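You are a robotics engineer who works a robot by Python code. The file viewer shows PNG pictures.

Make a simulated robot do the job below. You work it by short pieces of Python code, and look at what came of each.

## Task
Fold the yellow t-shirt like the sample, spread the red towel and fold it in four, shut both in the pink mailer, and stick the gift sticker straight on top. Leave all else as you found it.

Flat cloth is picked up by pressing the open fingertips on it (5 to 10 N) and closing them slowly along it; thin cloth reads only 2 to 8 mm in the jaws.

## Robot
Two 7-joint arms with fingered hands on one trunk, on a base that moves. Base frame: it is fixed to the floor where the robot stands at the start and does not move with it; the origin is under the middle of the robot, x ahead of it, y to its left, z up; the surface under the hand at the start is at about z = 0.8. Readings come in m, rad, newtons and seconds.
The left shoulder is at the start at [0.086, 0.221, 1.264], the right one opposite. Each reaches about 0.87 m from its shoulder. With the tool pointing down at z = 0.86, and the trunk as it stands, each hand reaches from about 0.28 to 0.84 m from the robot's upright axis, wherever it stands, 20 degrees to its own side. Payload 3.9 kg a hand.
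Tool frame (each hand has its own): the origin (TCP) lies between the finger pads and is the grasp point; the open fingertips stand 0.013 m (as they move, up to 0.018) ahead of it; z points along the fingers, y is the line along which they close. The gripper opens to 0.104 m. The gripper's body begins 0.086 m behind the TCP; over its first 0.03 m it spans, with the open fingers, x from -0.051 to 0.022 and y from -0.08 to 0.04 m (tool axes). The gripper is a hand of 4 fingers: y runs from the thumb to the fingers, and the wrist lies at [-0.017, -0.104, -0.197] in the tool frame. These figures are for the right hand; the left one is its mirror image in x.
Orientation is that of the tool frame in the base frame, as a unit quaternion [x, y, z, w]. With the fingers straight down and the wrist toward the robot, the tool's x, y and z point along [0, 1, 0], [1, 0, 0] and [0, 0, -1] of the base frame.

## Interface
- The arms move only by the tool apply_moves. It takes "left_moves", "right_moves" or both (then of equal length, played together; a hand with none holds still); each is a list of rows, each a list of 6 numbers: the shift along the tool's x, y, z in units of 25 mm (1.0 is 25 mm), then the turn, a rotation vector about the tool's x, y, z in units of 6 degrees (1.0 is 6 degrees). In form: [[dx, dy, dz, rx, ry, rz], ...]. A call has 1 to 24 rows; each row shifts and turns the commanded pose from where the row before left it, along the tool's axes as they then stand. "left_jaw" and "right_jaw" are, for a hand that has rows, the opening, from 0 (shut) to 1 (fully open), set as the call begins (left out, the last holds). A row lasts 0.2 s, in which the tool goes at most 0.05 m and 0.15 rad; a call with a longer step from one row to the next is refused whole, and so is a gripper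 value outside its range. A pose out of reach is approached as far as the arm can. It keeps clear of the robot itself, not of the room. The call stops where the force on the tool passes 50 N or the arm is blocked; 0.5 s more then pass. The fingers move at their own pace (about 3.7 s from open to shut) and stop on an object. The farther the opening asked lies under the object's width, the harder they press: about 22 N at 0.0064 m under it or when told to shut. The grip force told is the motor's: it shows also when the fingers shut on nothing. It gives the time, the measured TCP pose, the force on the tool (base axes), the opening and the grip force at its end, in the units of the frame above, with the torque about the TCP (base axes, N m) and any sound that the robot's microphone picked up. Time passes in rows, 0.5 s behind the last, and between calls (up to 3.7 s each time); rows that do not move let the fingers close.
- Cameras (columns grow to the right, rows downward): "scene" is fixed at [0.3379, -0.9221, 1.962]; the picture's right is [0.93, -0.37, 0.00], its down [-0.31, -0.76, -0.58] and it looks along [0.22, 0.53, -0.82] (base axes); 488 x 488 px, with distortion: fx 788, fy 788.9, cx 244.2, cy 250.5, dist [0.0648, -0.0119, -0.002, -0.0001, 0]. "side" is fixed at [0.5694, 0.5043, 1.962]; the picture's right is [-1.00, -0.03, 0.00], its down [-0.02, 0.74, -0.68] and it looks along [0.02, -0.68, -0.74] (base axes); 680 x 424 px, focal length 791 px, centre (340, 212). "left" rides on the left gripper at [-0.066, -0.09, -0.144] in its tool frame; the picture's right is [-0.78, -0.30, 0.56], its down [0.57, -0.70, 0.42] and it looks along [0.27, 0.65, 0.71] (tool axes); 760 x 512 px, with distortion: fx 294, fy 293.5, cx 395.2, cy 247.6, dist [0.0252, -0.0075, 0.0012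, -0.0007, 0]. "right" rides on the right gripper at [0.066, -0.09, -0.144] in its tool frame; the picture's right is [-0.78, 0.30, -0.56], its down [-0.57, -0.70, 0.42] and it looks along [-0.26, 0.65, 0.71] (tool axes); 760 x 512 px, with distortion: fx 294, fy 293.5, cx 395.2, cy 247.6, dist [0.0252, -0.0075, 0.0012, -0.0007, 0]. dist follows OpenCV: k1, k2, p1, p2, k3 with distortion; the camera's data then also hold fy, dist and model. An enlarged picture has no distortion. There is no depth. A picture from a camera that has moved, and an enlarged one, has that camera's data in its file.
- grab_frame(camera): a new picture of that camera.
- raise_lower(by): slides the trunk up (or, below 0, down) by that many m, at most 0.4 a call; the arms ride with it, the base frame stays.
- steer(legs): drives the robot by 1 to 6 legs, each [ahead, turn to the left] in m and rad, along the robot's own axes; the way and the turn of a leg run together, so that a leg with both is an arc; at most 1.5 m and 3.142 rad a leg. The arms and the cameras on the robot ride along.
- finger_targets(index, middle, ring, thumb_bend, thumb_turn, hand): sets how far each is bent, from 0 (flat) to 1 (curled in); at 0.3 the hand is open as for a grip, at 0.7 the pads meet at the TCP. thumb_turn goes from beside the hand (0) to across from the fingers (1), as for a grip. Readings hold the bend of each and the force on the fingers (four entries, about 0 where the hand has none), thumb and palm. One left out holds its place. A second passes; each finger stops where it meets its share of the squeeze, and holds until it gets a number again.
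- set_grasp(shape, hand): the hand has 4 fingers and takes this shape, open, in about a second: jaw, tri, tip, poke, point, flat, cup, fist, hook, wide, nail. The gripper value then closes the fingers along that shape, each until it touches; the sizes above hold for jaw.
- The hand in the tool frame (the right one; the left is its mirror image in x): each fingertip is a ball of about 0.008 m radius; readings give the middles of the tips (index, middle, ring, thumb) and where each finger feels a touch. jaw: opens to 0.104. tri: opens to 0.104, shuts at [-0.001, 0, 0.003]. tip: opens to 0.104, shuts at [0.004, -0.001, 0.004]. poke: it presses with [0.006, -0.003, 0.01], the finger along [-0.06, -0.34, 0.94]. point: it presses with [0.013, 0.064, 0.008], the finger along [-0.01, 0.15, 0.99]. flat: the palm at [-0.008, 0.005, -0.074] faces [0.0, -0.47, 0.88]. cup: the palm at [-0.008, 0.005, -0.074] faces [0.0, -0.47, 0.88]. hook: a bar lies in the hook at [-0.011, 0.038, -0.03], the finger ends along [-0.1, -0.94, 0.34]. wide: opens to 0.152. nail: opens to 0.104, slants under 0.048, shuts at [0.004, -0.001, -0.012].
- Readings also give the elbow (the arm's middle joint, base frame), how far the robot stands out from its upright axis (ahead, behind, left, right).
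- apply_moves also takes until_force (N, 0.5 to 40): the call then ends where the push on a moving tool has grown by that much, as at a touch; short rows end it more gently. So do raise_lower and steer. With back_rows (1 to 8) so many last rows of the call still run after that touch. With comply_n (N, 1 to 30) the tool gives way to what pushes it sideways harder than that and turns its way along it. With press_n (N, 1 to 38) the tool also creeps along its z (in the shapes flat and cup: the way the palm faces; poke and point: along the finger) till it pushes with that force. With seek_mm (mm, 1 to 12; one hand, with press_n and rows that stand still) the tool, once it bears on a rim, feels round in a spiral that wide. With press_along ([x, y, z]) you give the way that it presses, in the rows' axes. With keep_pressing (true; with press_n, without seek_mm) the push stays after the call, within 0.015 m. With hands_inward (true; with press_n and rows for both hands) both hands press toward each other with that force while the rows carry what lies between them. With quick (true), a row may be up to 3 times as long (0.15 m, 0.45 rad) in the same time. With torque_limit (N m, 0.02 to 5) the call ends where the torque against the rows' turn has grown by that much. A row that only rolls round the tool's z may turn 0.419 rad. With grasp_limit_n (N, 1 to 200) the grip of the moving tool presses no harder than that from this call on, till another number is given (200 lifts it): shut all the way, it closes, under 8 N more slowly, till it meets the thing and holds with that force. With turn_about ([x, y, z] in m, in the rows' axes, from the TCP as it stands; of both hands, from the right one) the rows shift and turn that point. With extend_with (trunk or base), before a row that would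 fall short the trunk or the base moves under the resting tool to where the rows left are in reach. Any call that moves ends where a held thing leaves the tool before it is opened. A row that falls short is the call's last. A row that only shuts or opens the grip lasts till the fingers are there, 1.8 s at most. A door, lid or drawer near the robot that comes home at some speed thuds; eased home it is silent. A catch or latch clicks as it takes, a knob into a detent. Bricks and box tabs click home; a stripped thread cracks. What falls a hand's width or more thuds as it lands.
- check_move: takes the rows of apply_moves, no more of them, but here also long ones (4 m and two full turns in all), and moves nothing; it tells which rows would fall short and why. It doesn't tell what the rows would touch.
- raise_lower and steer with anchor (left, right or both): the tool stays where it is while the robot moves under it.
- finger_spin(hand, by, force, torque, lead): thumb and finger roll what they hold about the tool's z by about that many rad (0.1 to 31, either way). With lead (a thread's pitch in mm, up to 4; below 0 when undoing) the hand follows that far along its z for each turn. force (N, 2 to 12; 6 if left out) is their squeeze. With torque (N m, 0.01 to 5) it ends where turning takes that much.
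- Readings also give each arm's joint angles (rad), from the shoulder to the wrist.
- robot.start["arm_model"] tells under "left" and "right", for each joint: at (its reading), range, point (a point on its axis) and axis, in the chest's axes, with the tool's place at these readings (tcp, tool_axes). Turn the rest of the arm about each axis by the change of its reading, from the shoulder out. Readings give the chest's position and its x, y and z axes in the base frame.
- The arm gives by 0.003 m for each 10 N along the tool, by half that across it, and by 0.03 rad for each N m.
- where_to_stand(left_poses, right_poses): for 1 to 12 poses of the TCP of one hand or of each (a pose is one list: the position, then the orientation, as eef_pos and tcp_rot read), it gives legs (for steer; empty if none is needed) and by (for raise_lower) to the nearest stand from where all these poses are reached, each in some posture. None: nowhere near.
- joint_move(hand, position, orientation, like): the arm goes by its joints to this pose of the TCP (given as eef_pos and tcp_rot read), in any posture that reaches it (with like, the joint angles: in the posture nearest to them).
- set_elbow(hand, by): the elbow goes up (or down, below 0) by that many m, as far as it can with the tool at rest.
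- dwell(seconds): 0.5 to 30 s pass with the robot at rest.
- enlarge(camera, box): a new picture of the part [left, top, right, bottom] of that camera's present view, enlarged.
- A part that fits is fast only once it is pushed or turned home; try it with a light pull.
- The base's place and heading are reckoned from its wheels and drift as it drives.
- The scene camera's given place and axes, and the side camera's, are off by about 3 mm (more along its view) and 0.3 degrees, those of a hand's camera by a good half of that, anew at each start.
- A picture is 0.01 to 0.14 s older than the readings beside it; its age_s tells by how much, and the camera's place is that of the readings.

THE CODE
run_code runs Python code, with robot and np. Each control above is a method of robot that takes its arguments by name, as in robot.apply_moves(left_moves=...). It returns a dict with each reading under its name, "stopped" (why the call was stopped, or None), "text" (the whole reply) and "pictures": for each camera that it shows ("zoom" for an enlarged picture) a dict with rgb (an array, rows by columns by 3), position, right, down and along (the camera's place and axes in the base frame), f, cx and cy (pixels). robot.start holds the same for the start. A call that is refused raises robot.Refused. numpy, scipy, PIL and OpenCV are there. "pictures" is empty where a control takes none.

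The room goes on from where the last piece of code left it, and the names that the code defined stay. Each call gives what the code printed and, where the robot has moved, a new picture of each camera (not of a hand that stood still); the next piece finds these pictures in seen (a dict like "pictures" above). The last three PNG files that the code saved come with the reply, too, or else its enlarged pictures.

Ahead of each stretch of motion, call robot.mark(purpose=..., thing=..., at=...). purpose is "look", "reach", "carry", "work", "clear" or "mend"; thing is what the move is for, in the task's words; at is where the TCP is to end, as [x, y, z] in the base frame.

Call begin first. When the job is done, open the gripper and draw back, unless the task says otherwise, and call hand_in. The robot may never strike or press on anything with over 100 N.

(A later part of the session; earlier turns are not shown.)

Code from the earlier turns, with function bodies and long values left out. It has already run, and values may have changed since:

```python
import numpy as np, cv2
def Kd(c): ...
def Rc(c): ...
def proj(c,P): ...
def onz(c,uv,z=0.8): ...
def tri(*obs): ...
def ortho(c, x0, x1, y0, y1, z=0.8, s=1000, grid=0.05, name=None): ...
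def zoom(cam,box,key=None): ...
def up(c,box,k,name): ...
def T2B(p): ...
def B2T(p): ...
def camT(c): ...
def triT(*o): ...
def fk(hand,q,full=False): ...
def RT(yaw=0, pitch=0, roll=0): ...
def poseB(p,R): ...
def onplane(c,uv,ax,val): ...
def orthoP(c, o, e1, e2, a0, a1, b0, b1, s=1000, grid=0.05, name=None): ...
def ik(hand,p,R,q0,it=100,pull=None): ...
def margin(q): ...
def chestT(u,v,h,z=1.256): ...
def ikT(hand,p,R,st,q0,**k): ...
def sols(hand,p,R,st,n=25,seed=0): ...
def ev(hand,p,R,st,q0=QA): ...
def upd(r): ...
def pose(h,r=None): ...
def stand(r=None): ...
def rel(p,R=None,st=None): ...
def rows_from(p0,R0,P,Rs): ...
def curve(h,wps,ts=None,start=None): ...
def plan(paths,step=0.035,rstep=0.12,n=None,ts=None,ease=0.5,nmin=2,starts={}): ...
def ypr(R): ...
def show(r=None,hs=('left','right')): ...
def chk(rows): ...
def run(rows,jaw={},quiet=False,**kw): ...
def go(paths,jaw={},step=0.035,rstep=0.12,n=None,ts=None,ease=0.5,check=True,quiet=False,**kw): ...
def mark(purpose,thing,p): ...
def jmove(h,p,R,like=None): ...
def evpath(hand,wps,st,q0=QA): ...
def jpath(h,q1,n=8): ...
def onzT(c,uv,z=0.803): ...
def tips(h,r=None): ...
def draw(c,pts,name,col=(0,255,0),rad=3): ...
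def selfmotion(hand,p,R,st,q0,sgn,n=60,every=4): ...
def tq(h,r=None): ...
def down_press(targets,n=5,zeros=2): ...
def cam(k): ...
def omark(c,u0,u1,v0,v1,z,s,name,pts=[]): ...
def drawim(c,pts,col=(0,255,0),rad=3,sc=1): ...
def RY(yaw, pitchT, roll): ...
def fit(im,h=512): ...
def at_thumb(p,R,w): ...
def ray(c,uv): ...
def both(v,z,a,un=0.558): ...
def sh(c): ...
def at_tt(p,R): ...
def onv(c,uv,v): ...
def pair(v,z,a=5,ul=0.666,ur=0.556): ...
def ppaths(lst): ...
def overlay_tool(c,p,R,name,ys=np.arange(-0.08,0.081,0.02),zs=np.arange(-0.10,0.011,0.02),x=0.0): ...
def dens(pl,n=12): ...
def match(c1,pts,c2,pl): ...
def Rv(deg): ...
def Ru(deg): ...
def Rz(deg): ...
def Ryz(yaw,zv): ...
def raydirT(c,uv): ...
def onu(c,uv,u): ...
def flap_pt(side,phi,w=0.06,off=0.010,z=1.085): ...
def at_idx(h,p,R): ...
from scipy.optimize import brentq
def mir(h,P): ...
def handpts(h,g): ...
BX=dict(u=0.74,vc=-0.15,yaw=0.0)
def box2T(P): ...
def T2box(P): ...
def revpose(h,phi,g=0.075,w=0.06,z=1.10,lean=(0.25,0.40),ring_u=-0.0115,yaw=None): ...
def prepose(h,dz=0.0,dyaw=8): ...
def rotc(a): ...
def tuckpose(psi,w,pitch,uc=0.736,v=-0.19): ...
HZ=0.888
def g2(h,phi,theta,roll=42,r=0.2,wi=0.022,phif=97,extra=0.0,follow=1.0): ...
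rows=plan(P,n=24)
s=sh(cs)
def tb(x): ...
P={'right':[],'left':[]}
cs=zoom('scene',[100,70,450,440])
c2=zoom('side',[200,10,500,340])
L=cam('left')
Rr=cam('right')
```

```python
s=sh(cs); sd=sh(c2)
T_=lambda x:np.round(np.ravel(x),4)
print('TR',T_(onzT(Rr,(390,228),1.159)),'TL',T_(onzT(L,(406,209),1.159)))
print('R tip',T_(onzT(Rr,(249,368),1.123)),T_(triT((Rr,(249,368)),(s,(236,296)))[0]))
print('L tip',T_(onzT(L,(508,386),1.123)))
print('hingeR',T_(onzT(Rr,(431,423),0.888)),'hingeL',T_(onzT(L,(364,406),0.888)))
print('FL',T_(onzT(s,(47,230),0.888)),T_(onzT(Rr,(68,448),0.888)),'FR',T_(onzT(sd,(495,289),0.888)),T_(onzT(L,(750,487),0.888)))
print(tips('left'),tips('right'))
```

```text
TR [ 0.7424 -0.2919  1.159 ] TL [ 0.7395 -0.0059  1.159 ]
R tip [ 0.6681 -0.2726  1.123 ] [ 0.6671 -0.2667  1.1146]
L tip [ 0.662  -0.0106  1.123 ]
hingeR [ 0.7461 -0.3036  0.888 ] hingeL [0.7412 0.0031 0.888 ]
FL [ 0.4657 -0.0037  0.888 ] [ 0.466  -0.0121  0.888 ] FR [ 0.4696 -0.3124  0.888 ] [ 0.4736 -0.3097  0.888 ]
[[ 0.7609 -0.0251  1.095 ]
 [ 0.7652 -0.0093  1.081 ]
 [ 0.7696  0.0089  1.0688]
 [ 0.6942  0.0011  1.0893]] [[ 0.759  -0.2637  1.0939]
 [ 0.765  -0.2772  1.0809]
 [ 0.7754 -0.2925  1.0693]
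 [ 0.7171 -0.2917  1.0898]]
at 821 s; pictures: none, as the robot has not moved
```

```python
BX.update(u=0.7435,vc=-0.150,yaw=0.9)
G0={h:pose(h) for h in ('left','right')}
def lidrot(h,theta,dr=0.0,dout=0.0):
    p,R=G0[h]; q=T2box(p)-np.array([0,0,HZ+dr]); q[1]+=dout*(1 if h=='left' else -1)
    Q=Rv(-theta); A_=Rz(BX['yaw'])
    return (box2T(Q@q+np.array([0,0,HZ])),A_@Q@A_.T@R)
P={h:[lidrot(h,t,dr) for t,dr in ((2,0.002),(10,0.0035),(22,0.004),(34,0.004),(45,0.004))] for h in G0}
mark('work','pink mailer',lidrot('right',63)[0].tolist())
r=go(P,step=0.008,rstep=0.05,until_force=10)
cs=zoom('scene',[100,170,380,440]); c2=zoom('side',[220,130,500,424]); L=cam('left'); Rr=cam('right')
```

```text
left [ 0.592  -0.0077  1.0205] (np.float64(-21.0), array([ 0.404, -0.644, -0.649])) F [-0.1  2.1  1.2] w 0.054 g 0.1 ff [0.0, 0.1, 0.0, 0.0, 2.3, 0.0] elb [0.15 0.32 1.09] q [-0.14  1.07 -0.43  2.13 -0.16  0.1   1.34]
right [ 0.6006 -0.283   1.0271] (np.float64(33.5), array([ 0.324,  0.615, -0.719])) F [-0.2 -2.1  3.1] w 0.0346 g 0.3 ff [1.2, 0.0, 0.0, 0.1, 1.8, 0.0] elb [ 0.2  -0.65  1.18] q [ 0.12  1.38 -0.48  2.3   1.58 -0.04 -0.13]
   left_touch : [None, None, None, [-0.0055, -0.038, 0.01]]
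   right_touch : [[0.0115, 0.0196, 0.0065], None, None, [0.0045, -0.0224, 0.0059]]
   left joints allow a turn about the tool's z of : [6.283, -2.618]
   right joints allow a turn about the tool's z of : [0.0, 0.0]
t 828.2 stand [ 0.086 -0.148 -0.5    1.244]
at 828 s; pictures: scene, right, left, side, 1145_zoom.png, 1146_zoom.png
```

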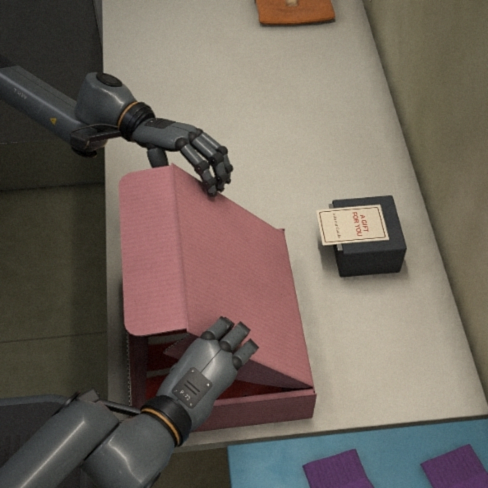

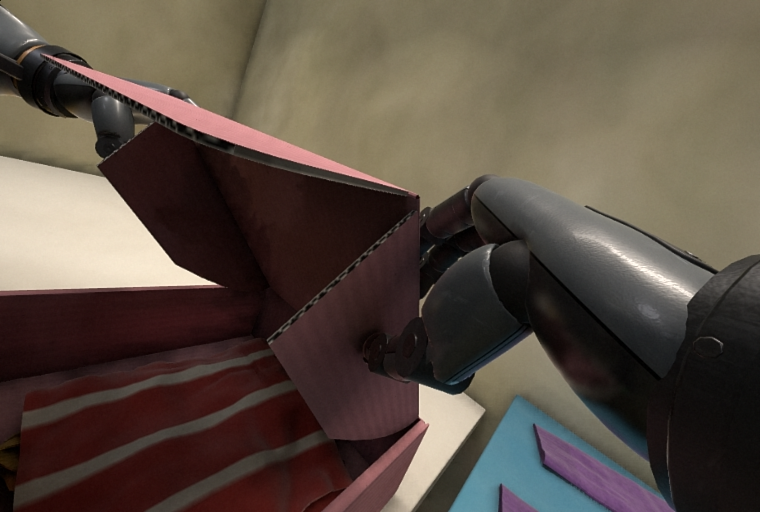

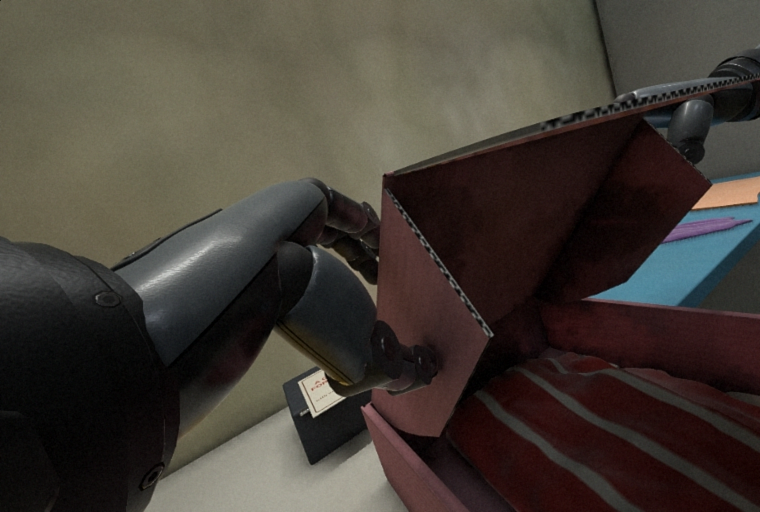

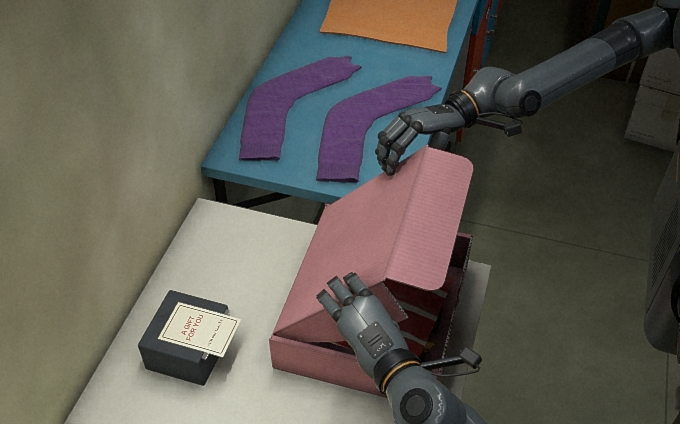

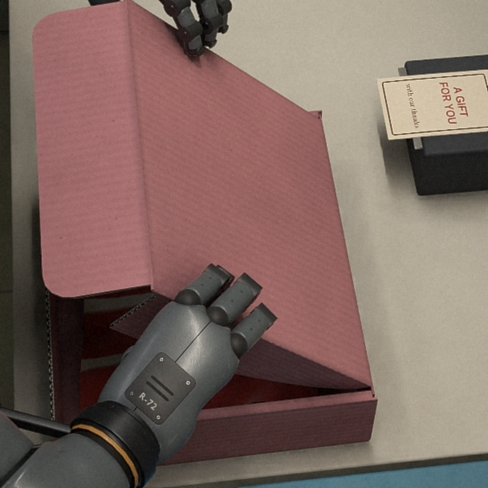

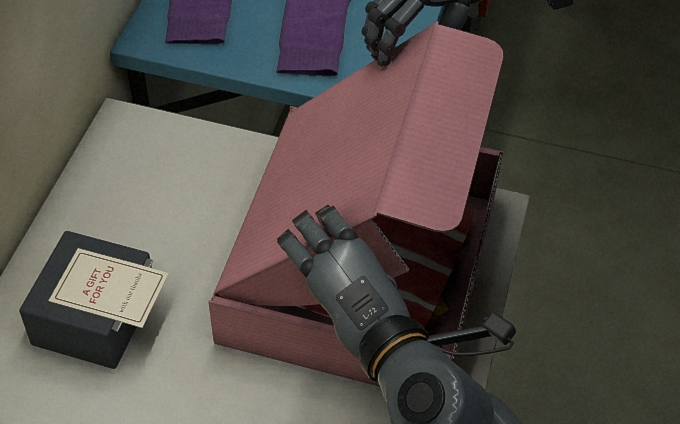

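```python
P={h:[lidrot(h,t,0.004) for t in (52,59,66)] for h in G0}
r=go(P,step=0.007,rstep=0.04,until_force=7)
cs=zoom('scene',[100,170,380,440]); c2=zoom('side',[220,130,500,424]); L=cam('left'); Rr=cam('right')
```

```text
left [ 0.5543 -0.009   0.9587] (np.float64(-33.4), array([ 0.613, -0.634, -0.472])) F [-0.   1.9  0.1] w 0.0551 g 0.1 ff [0.0, 0.1, 0.0, 0.0, 1.8, 0.0] elb [0.07 0.23 1.01] q [-0.38  0.63 -0.35  1.96 -0.34  0.49  0.86]
right [ 0.5616 -0.2847  0.9654] (np.float64(48.9), array([ 0.558,  0.626, -0.544])) F [-0.7 -1.7  3.7] w 0.0342 g 0.7 ff [1.4, 0.1, 0.1, 0.0, 1.6, 0.0] elb [ 0.13 -0.62  1.09] q [-0.21  1.03 -0.22  2.08  2.87 -0.4  -1.97]
   left_touch : [None, None, None, [-0.0052, -0.0376, 0.01]]
   right_touch : [[0.0114, 0.0194, 0.0051], None, None, [0.0048, -0.0236, 0.0069]]
   left joints allow a turn about the tool's z of : [4.189, -1.396]
   right joints allow a turn about the tool's z of : [1.222, -4.189]
t 831.9 stand [ 0.086 -0.148 -0.5    1.243]
at 832 s; pictures: scene, right, left, side, 1152_zoom.png, 1153_zoom.png
```

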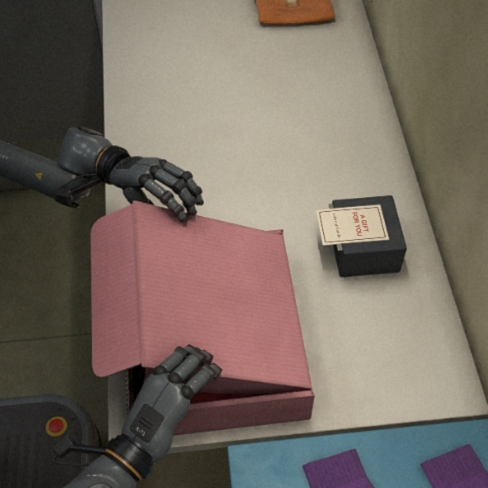

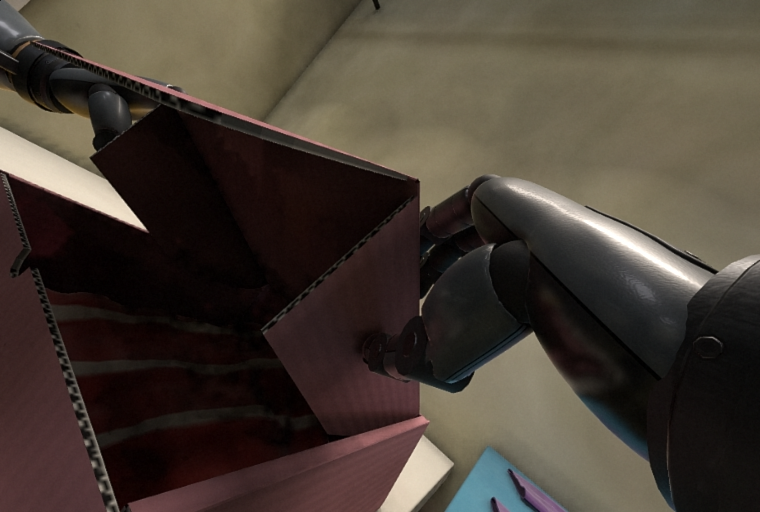

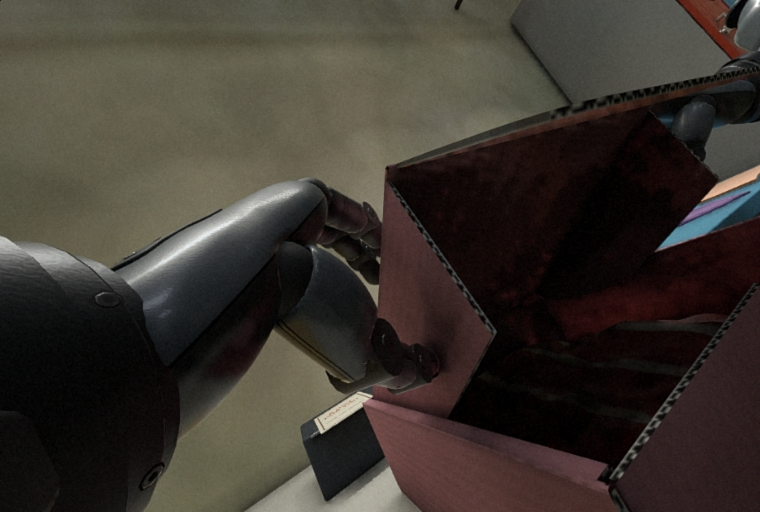

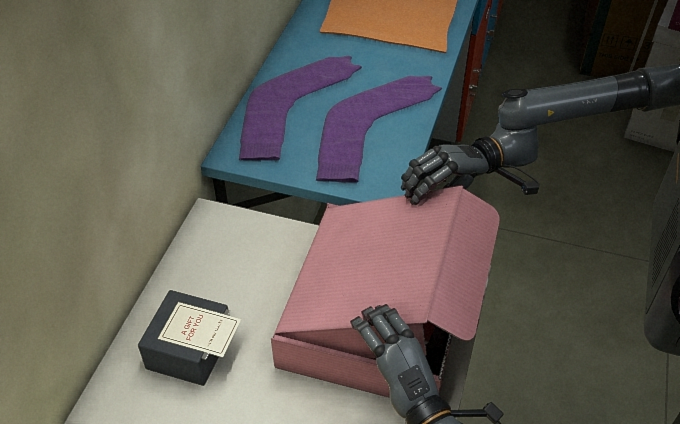

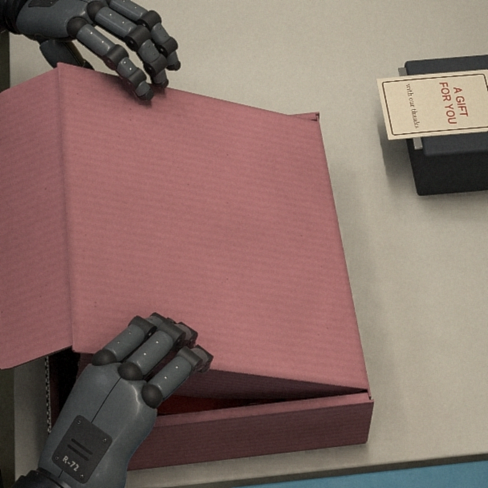

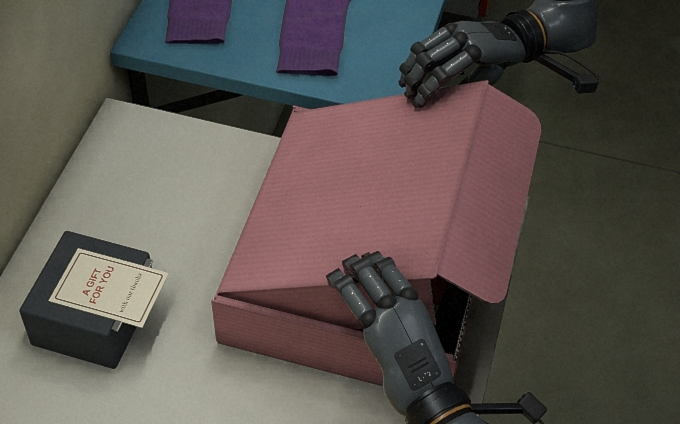

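```python
s=sh(cs); sd=sh(c2)
FeL=triT((s,(58,64)),(sd,(437,277)),(L,(388,168))); FeR=triT((s,(72,349)),(sd,(488,82)),(Rr,(417,180)))
print(FeL,FeR)
print('tuck tipL',triT((sd,(497,302)),(L,(575,110))))
print('hingeR',T_(onzT(s,(369,392),0.888)),T_(onzT(Rr,(424,418),0.888)),'hingeL',T_(onzT(sd,(216,295),0.888)),T_(onzT(L,(367,400),0.888)))
print('front wall L',T_(onzT(L,(609,484),0.888)),T_(onzT(L,(755,286),0.888)),'R',T_(onzT(Rr,(113,500),0.888)),T_(onzT(Rr,(40,280),0.888)),T_(onzT(Rr,(3,176),0.888)))
print('tuck edge',[T_(onv(L,uv,v_)) for uv,v_ in (((600,107),-0.05),)],[T_(onv(Rr,uv,v_)) for uv,v_ in (((35,44),-0.04),)])
```

```text
(array([ 0.4925, -0.0141,  1.0154]), [0.0021, 0.0019, 0.0033]) (array([ 0.4952, -0.2972,  1.0167]), [0.0007, 0.0015, 0.0013])
tuck tipL (array([ 0.4281, -0.0294,  0.98  ]), [0.0009, 0.0009])
hingeR [ 0.7325 -0.2991  0.888 ] [ 0.7405 -0.2956  0.888 ] hingeL [ 0.7322 -0.0079  0.888 ] [ 0.7475 -0.0015  0.888 ]
front wall L [ 0.4628 -0.0043  0.888 ] [ 0.4667 -0.146   0.888 ] R [ 0.4626 -0.2999  0.888 ] [ 0.4582 -0.1815  0.888 ] [ 0.4511 -0.0238  0.888 ]
tuck edge [array([ 0.431 , -0.05  ,  0.9817])] [array([ 0.4181, -0.04  ,  0.9769])]
at 832 s; pictures: none, as the robot has not moved
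```

```python
BX.update(u=0.7325,vc=-0.154,yaw=0.4)
LL=0.2705
def lidgeo(al,ps):
    a=np.radians(al); b=np.radians(al-ps)
    l=np.array([-np.cos(a),0,np.sin(a)]); nl=np.array([np.sin(a),0,np.cos(a)]); f=np.array([-np.cos(b),0,np.sin(b)]); nf=np.array([np.sin(b),0,np.cos(b)])
    return np.array([0,0,HZ])+LL*l,l,nl,f,nf
def segd(P,A_,B_):
    P=P[[0,2]];A_=A_[[0,2]];B_=B_[[0,2]]; t=np.clip((P-A_)@(B_-A_)/((B_-A_)@(B_-A_)),0,1); return np.linalg.norm(P-A_-t*(B_-A_))
def frontpose(al,ps,g,yaw,roll,w=0.060,yb=0.0,gap=0.0,out=0.0,h='left'):
    Fe,l,nl,f,nf=lidgeo(al,ps); th=Fe+w*f+(0.0095+out)*nf+np.array([0,yb,0]); hp=handpts(h,g)
    def pr(pt):
        R=Rz(yaw)@Rv(-pt)@Ru(roll)@RT(0,0,0); return th-R@hp['thumb'][0],R
    def fr(pt):
        p,R=pr(pt); return min((p+R@hp[k][0]-Fe)@nl for k in 'imr')-0.0095-gap
    pt=brentq(fr,-25,85); p,R=pr(pt)
    s_=min(((p+R@hp[k][0]-Fe)@nl,-(p+R@hp[k][0]-Fe)@l) for k in 'imr')[1]
    cl_=min(min(segd(p+R@q,Fe,Fe-LL*l),segd(p+R@q,Fe,Fe+0.08*f))-r_ for k,(q,r_) in hp.items() if k not in('thumb','i','m','r'))
    return box2T(p),Rz(BX['yaw'])@R,pt,s_,cl_
sh_=np.array([0.172,0.073,1.254]); ax=np.array([0.086,-0.148])
for g in (0.066,0.08):
  for yaw in (0,-20,-35):
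    for roll in (0,-20,-35):
        o=[]
        try:
            for al,ps in ((28.2,58),(23,100),(14.5,104)):
                p,R,pt,s_,c_=frontpose(al,ps,g,yaw,roll); wr=p+R@np.array([0.017,-0.104,-0.197])
                o.append('pt%3.0f s%.3f c%.3f sh%.2f ax%.2f z%.2f'%(pt,s_,c_,np.linalg.norm(wr-sh_),np.linalg.norm(wr[:2]-ax),wr[2]))
            print(g,yaw,roll,' | '.join(o))
        except ValueError: print(g,yaw,roll,'-')
```

```text
0.066 0 0 pt 15 s0.021 c0.024 sh0.27 ax0.24 z1.17 | pt 37 s0.043 c0.020 sh0.31 ax0.20 z1.06 | pt 45 s0.048 c0.020 sh0.35 ax0.19 z0.99
0.066 0 -20 pt 20 s0.021 c0.023 sh0.23 ax0.24 z1.14 | pt 42 s0.044 c0.014 sh0.29 ax0.22 z1.03 | pt 50 s0.049 c0.014 sh0.34 ax0.21 z0.97
0.066 0 -35 pt 25 s0.023 c0.018 sh0.23 ax0.26 z1.11 | pt 46 s0.047 c0.009 sh0.30 ax0.25 z1.00 | pt 54 s0.051 c0.009 sh0.36 ax0.24 z0.94
0.066 -20 0 pt 19 s0.009 c0.024 sh0.25 ax0.25 z1.16 | pt 41 s0.031 c0.019 sh0.29 ax0.22 z1.05 | pt 47 s0.038 c0.019 sh0.33 ax0.21 z0.99
0.066 -20 -20 pt 18 s0.019 c0.021 sh0.24 ax0.29 z1.15 | pt 39 s0.043 c0.017 sh0.29 ax0.28 z1.04 | pt 47 s0.059 c0.011 sh0.33 ax0.27 z0.97
0.066 -20 -35 pt 23 s0.030 c0.017 sh0.25 ax0.32 z1.11 | pt 43 s0.055 c0.004 sh0.32 ax0.32 z1.01 | pt 52 s0.060 c0.000 sh0.37 ax0.31 z0.94
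0.066 -35 0 pt 25 s-0.007 c0.023 sh0.23 ax0.26 z1.15 | pt 47 s0.015 c0.019 sh0.29 ax0.26 z1.03 | pt 51 s0.025 c0.017 sh0.33 ax0.25 z0.97
0.066 -35 -20 pt 22 s-0.007 c0.019 sh0.25 ax0.32 z1.14 | pt 44 s0.015 c0.013 sh0.31 ax0.32 z1.02 | pt 49 s0.042 c0.011 sh0.35 ax0.32 z0.97
0.066 -35 -35 pt 24 s0.026 c0.014 sh0.29 ax0.37 z1.11 | pt 44 s0.033 c0.005 sh0.35 ax0.37 z1.00 | pt 52 s0.059 c0.006 sh0.39 ax0.37 z0.94
0.08 0 0 pt  8 s0.039 c0.023 sh0.29 ax0.27 z1.19 | pt 25 s0.067 c0.017 sh0.31 ax0.24 z1.10 | pt 33 s0.071 c0.016 sh0.33 ax0.22 z1.03
0.08 0 -20 pt 12 s0.039 c0.022 sh0.24 ax0.27 z1.16 | pt 29 s0.067 c0.017 sh0.28 ax0.25 z1.07 | pt 37 s0.072 c0.016 sh0.32 ax0.23 z1.01
0.08 0 -35 pt 16 s0.040 c0.018 sh0.23 ax0.28 z1.13 | pt 33 s0.069 c0.004 sh0.29 ax0.27 z1.04 | pt 41 s0.073 c0.001 sh0.33 ax0.26 z0.97
0.08 -20 0 pt 11 s0.027 c0.023 sh0.27 ax0.27 z1.18 | pt 28 s0.054 c0.017 sh0.28 ax0.25 z1.09 | pt 35 s0.060 c0.015 sh0.31 ax0.24 z1.03
0.08 -20 -20 pt 11 s0.036 c0.020 sh0.26 ax0.31 z1.16 | pt 27 s0.064 c0.013 sh0.28 ax0.30 z1.07 | pt 36 s0.079 c0.012 sh0.31 ax0.29 z1.01
0.08 -20 -35 pt 15 s0.046 c0.017 sh0.26 ax0.34 z1.13 | pt 32 s0.075 c0.010 sh0.31 ax0.34 z1.04 | pt 40 s0.079 c0.006 sh0.35 ax0.33 z0.98
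0.08 -35 0 pt 16 s0.009 c0.023 sh0.25 ax0.28 z1.17 | pt 32 s0.037 c0.016 sh0.28 ax0.27 z1.08 | pt 38 s0.046 c0.014 sh0.31 ax0.27 z1.02
0.08 -35 -20 pt 14 s0.025 c0.019 sh0.27 ax0.34 z1.16 | pt 30 s0.053 c0.010 sh0.30 ax0.34 z1.07 | pt 37 s0.060 c0.008 sh0.33 ax0.33 z1.01
0.08 -35 -35 pt 17 s0.040 c0.014 sh0.30 ax0.38 z1.13 | pt 33 s0.070 c0.006 sh0.34 ax0.38 z1.04 | pt 41 s0.075 c0.001 sh0.37 ax0.38 z0.98
at 832 s; pictures: none, as the robot has not moved
```

```python
gF=0.07
def FP(al,ps,yaw=-35,roll=-32,lift=0.0,**k):
    p,R=frontpose(al,ps,gF,yaw,roll,**k)[:2]; return (p+np.array([-0.1*lift,0,lift]),R)
pL,RL=pose('left')
pathL=[(pL-0.025*RL[:,2]+np.array([0,0.012,0.004]),RL),(np.array([0.515,0.035,1.0]),Ryz(-35,[0.25,-0.66,-0.70])),FP(28.2,58,lift=0.02,yb=0.185),FP(28.2,58,lift=0.018,yb=0.09),FP(28.2,58,lift=0.012,yb=0.01),FP(28.2,58,lift=0.004)]
print(np.round(FP(28.2,58)[1],2),[np.round(p,3) for p,_ in pathL])
rows=plan({'left':pathL},step=0.02); print(len(rows['left']),chk(rows))
rows2=plan({'left':pathL+[FP(27,80),FP(23,100,-30,-26),FP(18,107,-27,-22),FP(14.5,104,-25,-20)]},n=24); print(chk(rows2))
```

```text
[[ 0.63  0.77 -0.06]
 [ 0.59 -0.53 -0.61]
 [-0.5   0.35 -0.79]] [array([0.539, 0.019, 0.975]), array([0.515, 0.035, 1.   ]), array([0.467, 0.008, 1.032]), array([ 0.468, -0.087,  1.03 ]), array([ 0.469, -0.167,  1.024]), array([ 0.47 , -0.177,  1.016])]
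Traceback (most recent call last):
  File "code309", line 7, in <module>
    rows=plan({'left':pathL},step=0.02); print(len(rows['left']),chk(rows))
                                                                 ~~~^^^^^^
  File "code15", line 53, in chk
    c=robot.check_move(**{h+'_moves':v for h,v in rows.items()})
Refused: the rows must be a list of 1 to 24 entries
at 832 s; pictures: none, as the robot has not moved
```

```python
rows=plan({'left':pathL},n=24); print(len(rows['left']),chk(rows))
rows2=plan({'left':pathL+[FP(27,80),FP(23,100,-30,-26),FP(18,107,-27,-22),FP(14.5,104,-25,-20)]},n=24); print(chk(rows2))
```

```text
24 every row is in reach
every row is in reach
at 832 s; pictures: scene, side
```

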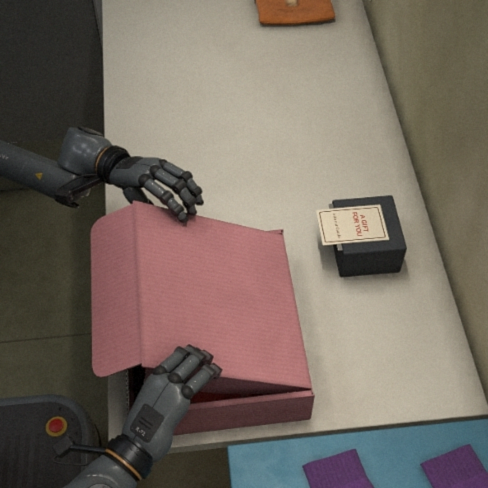

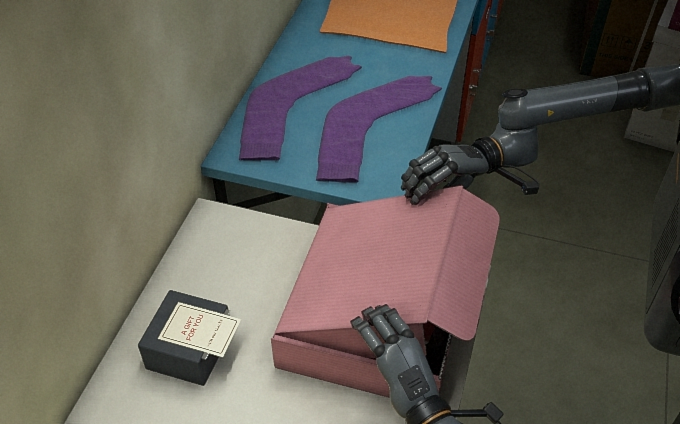

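```python
mark('reach','pink mailer',pathL[-1][0].tolist())
r=run(rows,jaw={'left':0.67})
print(np.round([T2box(t) for t in tips('left')],3))
cs=zoom('scene',[70,170,350,440]); c2=zoom('side',[250,130,540,424])
```

```text
left [ 0.4701 -0.1784  1.0161] (np.float64(-34.7), array([-0.058, -0.608, -0.792])) F [ 0.  -0.1  0.7] w 0.0705 g 0.0 ff [0.1, 0.0, 0.0, 0.0, 0.1, 0.0] elb [0.3  0.33 1.2 ] q [ 0.81  1.31 -1.43  2.42 -0.19 -0.29  1.86]
right [ 0.5619 -0.2844  0.9654] (np.float64(48.9), array([ 0.558,  0.626, -0.544])) F [-0.3 -1.4  2.4] w 0.0344 g 0.7 ff [1.0, 0.1, 0.0, 0.1, 1.6, 0.1] elb [ 0.13 -0.62  1.09] q [-0.21  1.03 -0.22  2.08  2.86 -0.39 -1.97]
   right_touch : [[0.0112, 0.0205, 0.006], None, None, [0.0039, -0.0228, 0.0073]]
   left joints allow a turn about the tool's z of : [6.283, -0.349]
t 837.3 stand [ 0.086 -0.148 -0.5    1.242]
[[-0.238 -0.053  1.033]
 [-0.223 -0.041  1.022]
 [-0.209 -0.026  1.015]
 [-0.297 -0.001  0.998]]
at 837 s; pictures: scene, left, side, 1161_zoom.png, 1162_zoom.png
```

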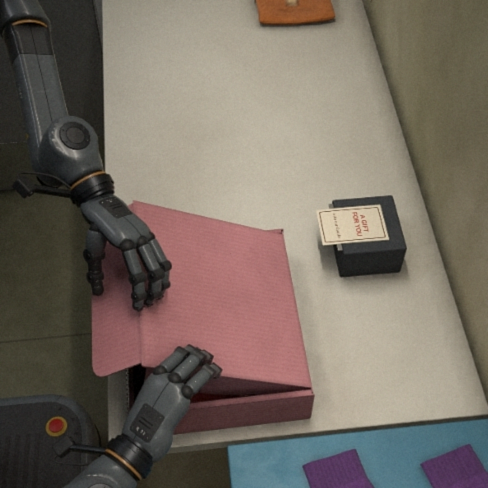

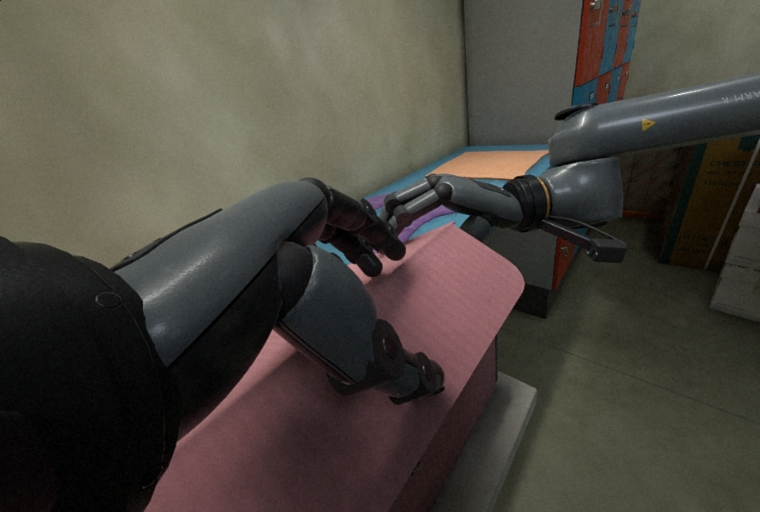

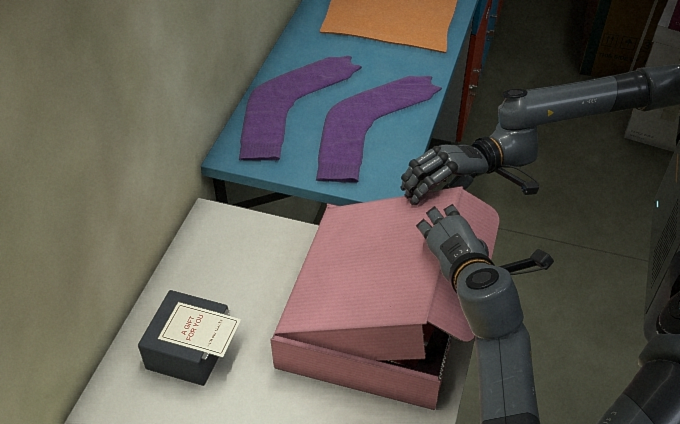

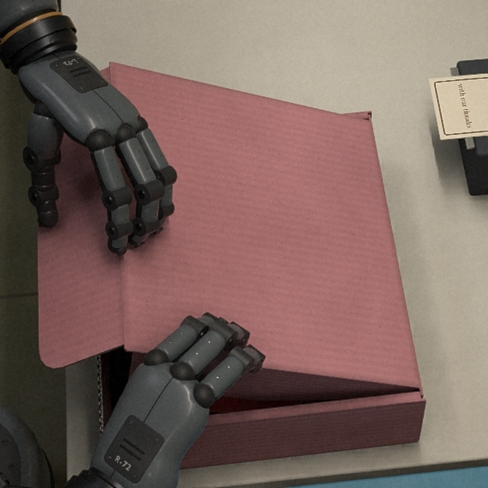

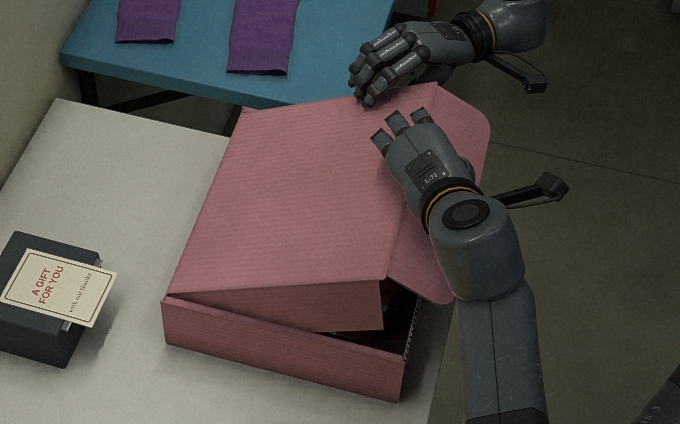

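```python
pR,RR=pose('right')
Rbk=Ryz(90,[0.26,0.05,-0.965])
pb=np.array([0.7625,-0.155,0.868])
pathR=[(pR+np.array([0,-0.004,0.001]),RR),(pR-0.025*RR[:,2]+np.array([0,-0.02,0.008]),RR),(np.array([0.62,-0.325,1.01]),Ryz(65,[0.42,0.42,-0.8])),(np.array([0.735,-0.225,0.97]),Ryz(85,[0.3,0.12,-0.95])),(pb+np.array([0.008,-0.005,0.04]),Rbk),(pb,Rbk)]
rowsL=plan({'left':[FP(27,63)]},n=3)
rowsR=plan({'right':pathR},n=24)
print(chk(rowsR))
mark('work','pink mailer',FP(27,63)[0].tolist())
r=run(rowsL,quiet=True); show(r,('left','right'))
mark('reach','pink mailer',pb.tolist())
r=go({'right':pathR},jaw={'right':0.0},n=24)
cs=zoom('scene',[70,170,350,440]); c2=zoom('side',[250,130,540,424])
```

```text
every row is in reach
left [ 0.4702 -0.1758  1.0043] (np.float64(-34.5), array([-0.008, -0.634, -0.773])) F [-0.5 -0.1  2.5] w 0.0705 g 0.1 ff [0.0, 0.8, 0.5, 0.0, 1.0, 0.0] elb [0.28 0.33 1.17] q [ 0.62  1.27 -1.31  2.37 -0.35 -0.26  1.87]
right [ 0.562  -0.2844  0.965 ] (np.float64(49.0), array([ 0.558,  0.626, -0.545])) F [-0.3 -1.5  0.7] w 0.0344 g 0.0 ff [0.0, 0.0, 0.0, 0.0, 1.5, 0.0] elb [ 0.13 -0.62  1.09] q [-0.2   1.03 -0.22  2.08  2.86 -0.39 -1.97]
   left_touch : [None, [0.0129, 0.0398, 0.0103], [0.0341, 0.0379, 0.0047], [0.0056, -0.0482, 0.0119]]
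   right_touch : [None, None, None, [0.0043, -0.024, 0.0073]]
   left joints allow a turn about the tool's z of : [6.283, -0.349]
t 838.3 stand [ 0.086 -0.148 -0.5    1.242]
left [ 0.4705 -0.1754  1.004 ] (np.float64(-34.5), array([-0.008, -0.634, -0.773])) F [-0.  -0.2  1.7] w 0.0739 g 0.1 ff [0.0, 0.0, 0.0, 0.0, 1.1, 0.0] elb [0.28 0.33 1.17] q [ 0.64  1.27 -1.33  2.36 -0.39 -0.25  1.92]
right [ 0.7629 -0.1551  0.8684] (np.float64(89.6), array([ 0.262,  0.048, -0.964])) F [ 0.3 -0.4  0.4] w 0.0 g 2.9 ff [0.1, 0.0, 0.0, 0.0, 0.0, 0.0] elb [ 0.43 -0.44  1.14] q [ 1.08  0.52 -1.12  1.12  1.67 -0.8  -1.1 ]
   left_touch : [None, None, None, [0.0066, -0.0488, 0.0126]]
   right joints allow a turn about the tool's z of : [0.349, -0.524]
t 843.6 stand [ 0.086 -0.148 -0.5    1.243]
at 844 s; pictures: scene, right, left, side, 1168_zoom.png, 1169_zoom.png
```

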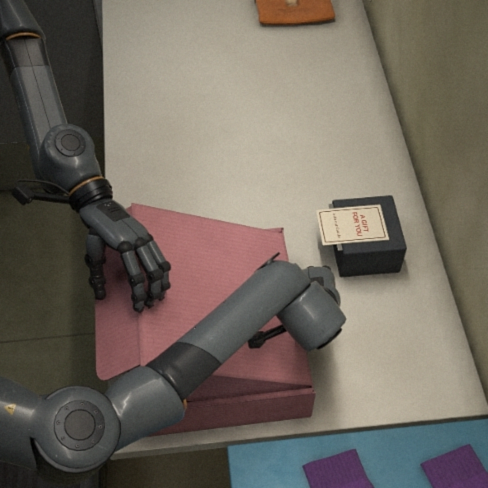

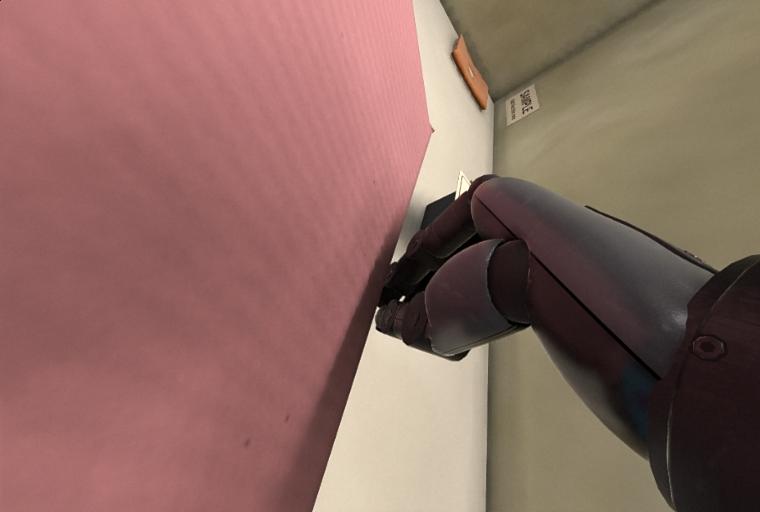

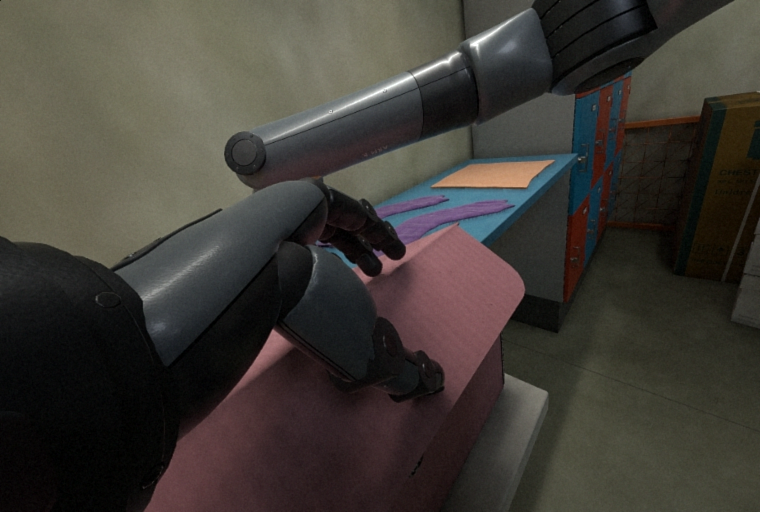

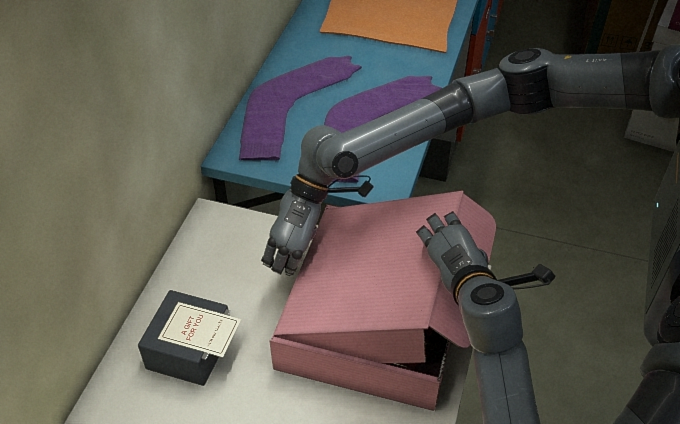

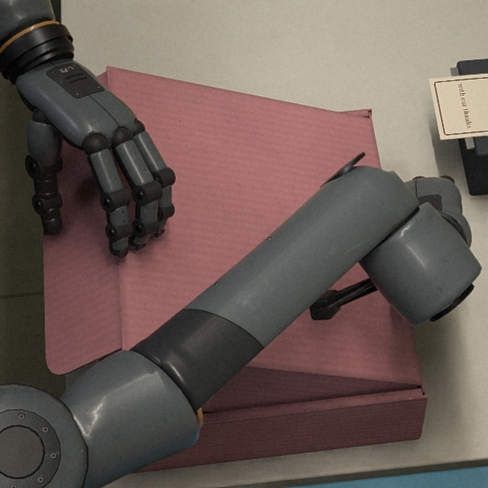

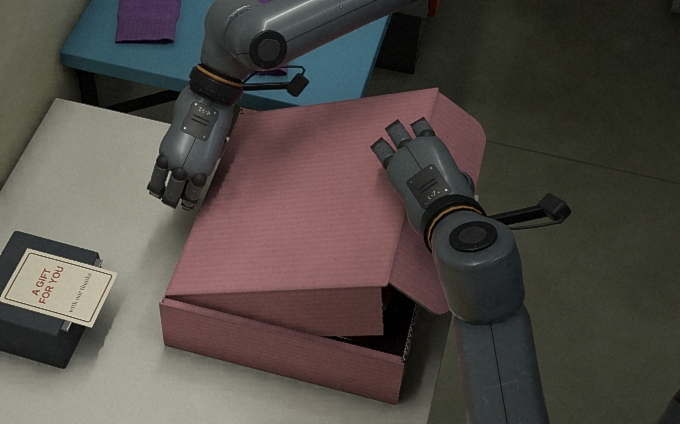

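```python
Rr=cam('right'); print('hinge in right frame',[T_(onzT(Rr,uv,0.890)) for uv in [(433,130),(405,215),(350,392),(320,490)]])
BX.update(u=0.7345)
path=[FP(26.5,74),FP(25,88,-33,-29),FP(23,100,-30,-26),FP(20,105,-28,-23)]
mark('work','pink mailer',FP(14.5,104,-25,-20)[0].tolist())
r=go({'left':path},step=0.005,rstep=0.05,until_force=9)
print(np.round([T2box(t) for t in tips('left')],3))
cs=zoom('scene',[70,170,350,440]); c2=zoom('side',[330,170,540,424]); cl=zoom('left',[300,200,700,512])
```

```text
hinge in right frame [array([0.7277, 0.0028, 0.89  ]), array([ 0.7319, -0.1133,  0.89  ]), array([ 0.7372, -0.2169,  0.89  ]), array([ 0.7388, -0.2458,  0.89  ])]
left [ 0.4929 -0.1701  0.9505] (np.float64(-27.2), array([ 0.336, -0.615, -0.714])) F [-2.9 -0.9  2. ] w 0.0693 g 0.1 ff [0.0, 0.0, 0.0, 0.0, 3.0, 0.1] elb [0.17 0.28 1.04] q [-0.01  0.87 -0.92  2.16 -0.91 -0.23  1.75]
right [ 0.7629 -0.1551  0.8689] (np.float64(89.6), array([ 0.261,  0.05 , -0.964])) F [ 1.9 -0.1  0.2] w 0.0 g 2.7 ff [1.5, 0.0, 0.0, 0.0, 0.1, 0.0] elb [ 0.43 -0.44  1.14] q [ 1.08  0.51 -1.12  1.12  1.67 -0.8  -1.1 ]
   left_touch : [None, None, None, [0.0049, -0.0402, 0.0058]]
   right_touch : [[0.0159, 0.0167, -0.0224], None, None, None]
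   left joints allow a turn about the tool's z of : [5.411, -1.92]
t 847.8 stand [ 0.086 -0.148 -0.5    1.243]
[[-0.219 -0.039  0.977]
 [-0.204 -0.025  0.971]
 [-0.191 -0.007  0.967]
 [-0.271 -0.001  0.921]]
at 848 s; pictures: scene, left, side, 1174_zoom.png, 1175_zoom.png, 1176_zoom.png
```

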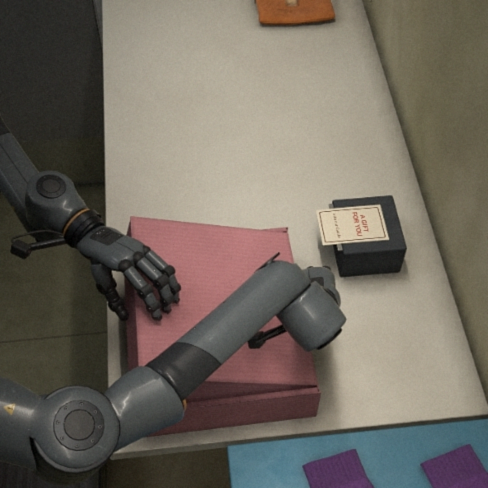

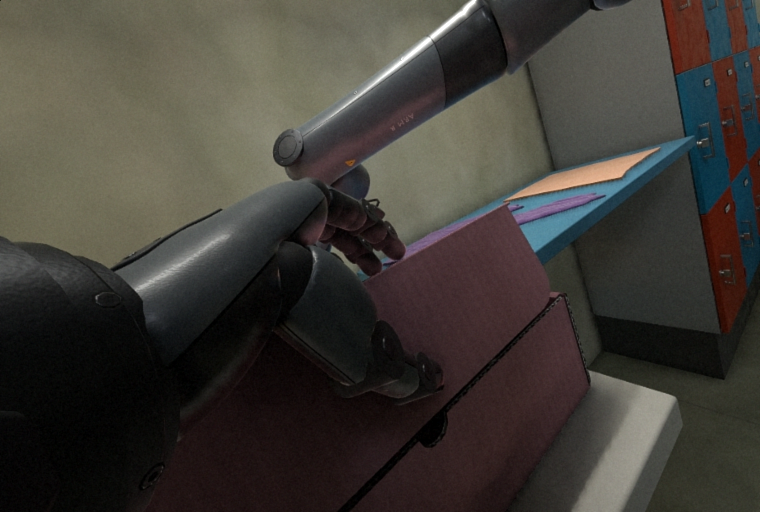

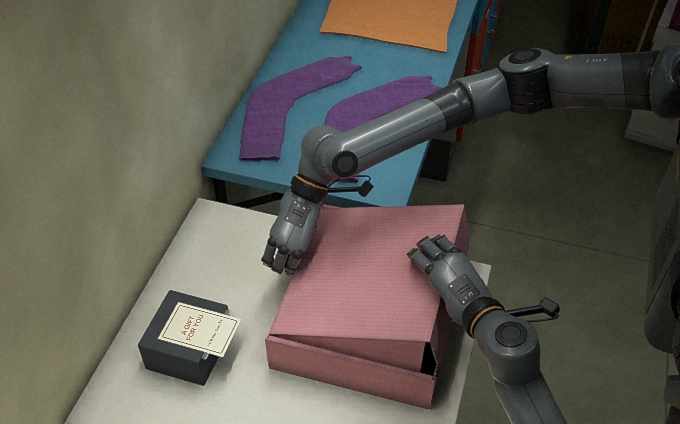

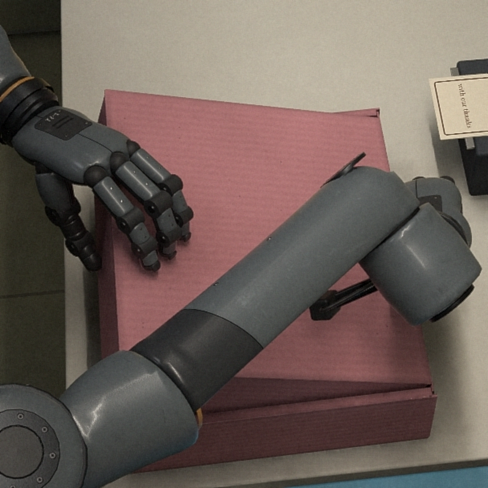

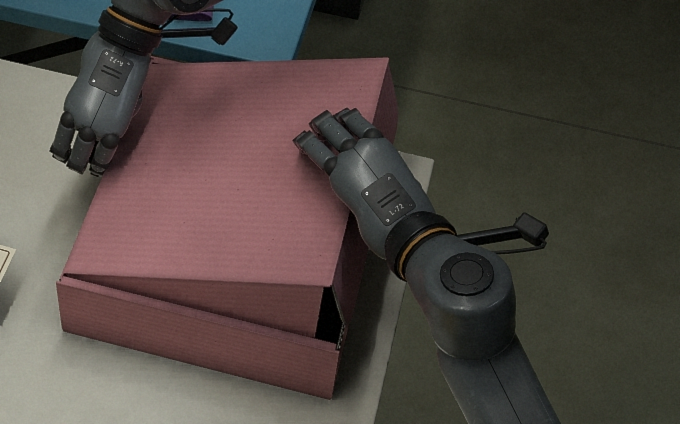

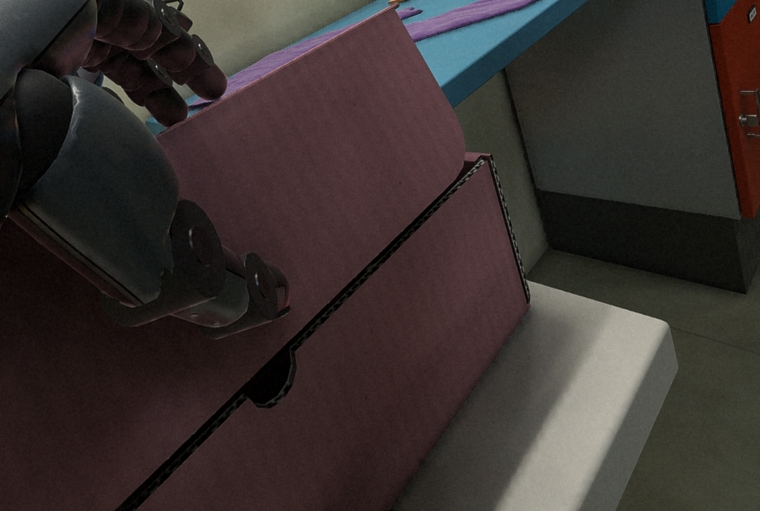

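```python
s=sh(cs); sd=sh(c2)
FeL=triT((s,(105,90)),(sd,(331,286))); FeR=triT((s,(123,376)),(sd,(388,58)),(cl,(395,6)))
print('Fe',FeL,FeR)
print('hinge',T_(onzT(s,(435,387),0.888)),T_(onzT(s,(381,110),0.888)),T_(onzT(sd,(60,278),0.888)))
print('wall top (left cam)',[T_(onzT(cl,uv,0.888)) for uv in [(487,157),(400,240),(296,346),(247,396),(125,505)]])
print('wall top (side)',T_(onzT(sd,(339,348),0.888)))
for z in (0.892,0.897,0.902):
    print(z,[T_(onzT(cl,uv,z)) for uv in [(440,192),(350,280),(270,362),(150,474)]])
print('thumb',tips('left')[3])
```

```text
Fe (array([ 0.4833, -0.0125,  0.974 ]), [0.0002, 0.0002]) (array([ 0.4914, -0.2968,  0.9747]), [0.0031, 0.0025, 0.0052])
hinge [ 0.745  -0.2958  0.888 ] [0.7414 0.0007 0.888 ] [ 0.7411 -0.0011  0.888 ]
wall top (left cam) [array([ 0.4791, -0.3066,  0.888 ]), array([ 0.4778, -0.2321,  0.888 ]), array([ 0.4745, -0.166 ,  0.888 ]), array([ 0.4732, -0.142 ,  0.888 ]), array([ 0.4748, -0.0969,  0.888 ])]
wall top (side) [ 0.4671 -0.0058  0.888 ]
0.892 [array([ 0.4784, -0.2652,  0.892 ]), array([ 0.4758, -0.1988,  0.892 ]), array([ 0.4729, -0.1539,  0.892 ]), array([ 0.4727, -0.1061,  0.892 ])]
0.897 [array([ 0.4728, -0.2584,  0.897 ]), array([ 0.4704, -0.1947,  0.897 ]), array([ 0.4676, -0.1515,  0.897 ]), array([ 0.4673, -0.1057,  0.897 ])]
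0.902 [array([ 0.4672, -0.2515,  0.902 ]), array([ 0.4649, -0.1905,  0.902 ]), array([ 0.4622, -0.1492,  0.902 ]), array([ 0.462 , -0.1053,  0.902 ])]
thumb [ 0.4633 -0.1564  0.9206]
at 848 s; pictures: none, as the robot has not moved
```

```python
BX.update(u=0.7432,vc=-0.151,yaw=0.9)
pL,RL=pose('left')
r=go({'left':[(pL+np.array([0.0135,0,0.001]),RL)]},step=0.004,until_force=9)
cl=zoom('left',[300,200,700,512]); c2=zoom('side',[390,300,480,424]); cs=zoom('scene',[100,340,200,440])
```

```text
left [ 0.5059 -0.1699  0.9508] (np.float64(-27.2), array([ 0.334, -0.615, -0.715])) F [-3.9  0.3  2.1] w 0.0741 g 0.0 ff [0.1, 0.0, 0.1, 0.1, 3.9, 0.1] elb [0.18 0.28 1.04] q [ 0.03  0.87 -0.92  2.13 -0.88 -0.23  1.75]
right [ 0.7635 -0.1552  0.8689] (np.float64(89.6), array([ 0.259,  0.05 , -0.964])) F [ 3.6 -0.1  0.2] w 0.0 g 3.1 ff [2.8, 0.0, 0.0, 0.0, 0.1, 0.1] elb [ 0.43 -0.44  1.14] q [ 1.08  0.51 -1.12  1.12  1.67 -0.8  -1.1 ]
   left_touch : [None, None, None, [0.0044, -0.0398, 0.007]]
   right_touch : [[0.016, 0.0163, -0.0226], None, None, None]
   left joints allow a turn about the tool's z of : [5.411, -2.094]
t 849.3 stand [ 0.086 -0.148 -0.5    1.243]
at 849 s; pictures: scene, left, side, 1180_zoom.png, 1181_zoom.png, 1182_zoom.png
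```

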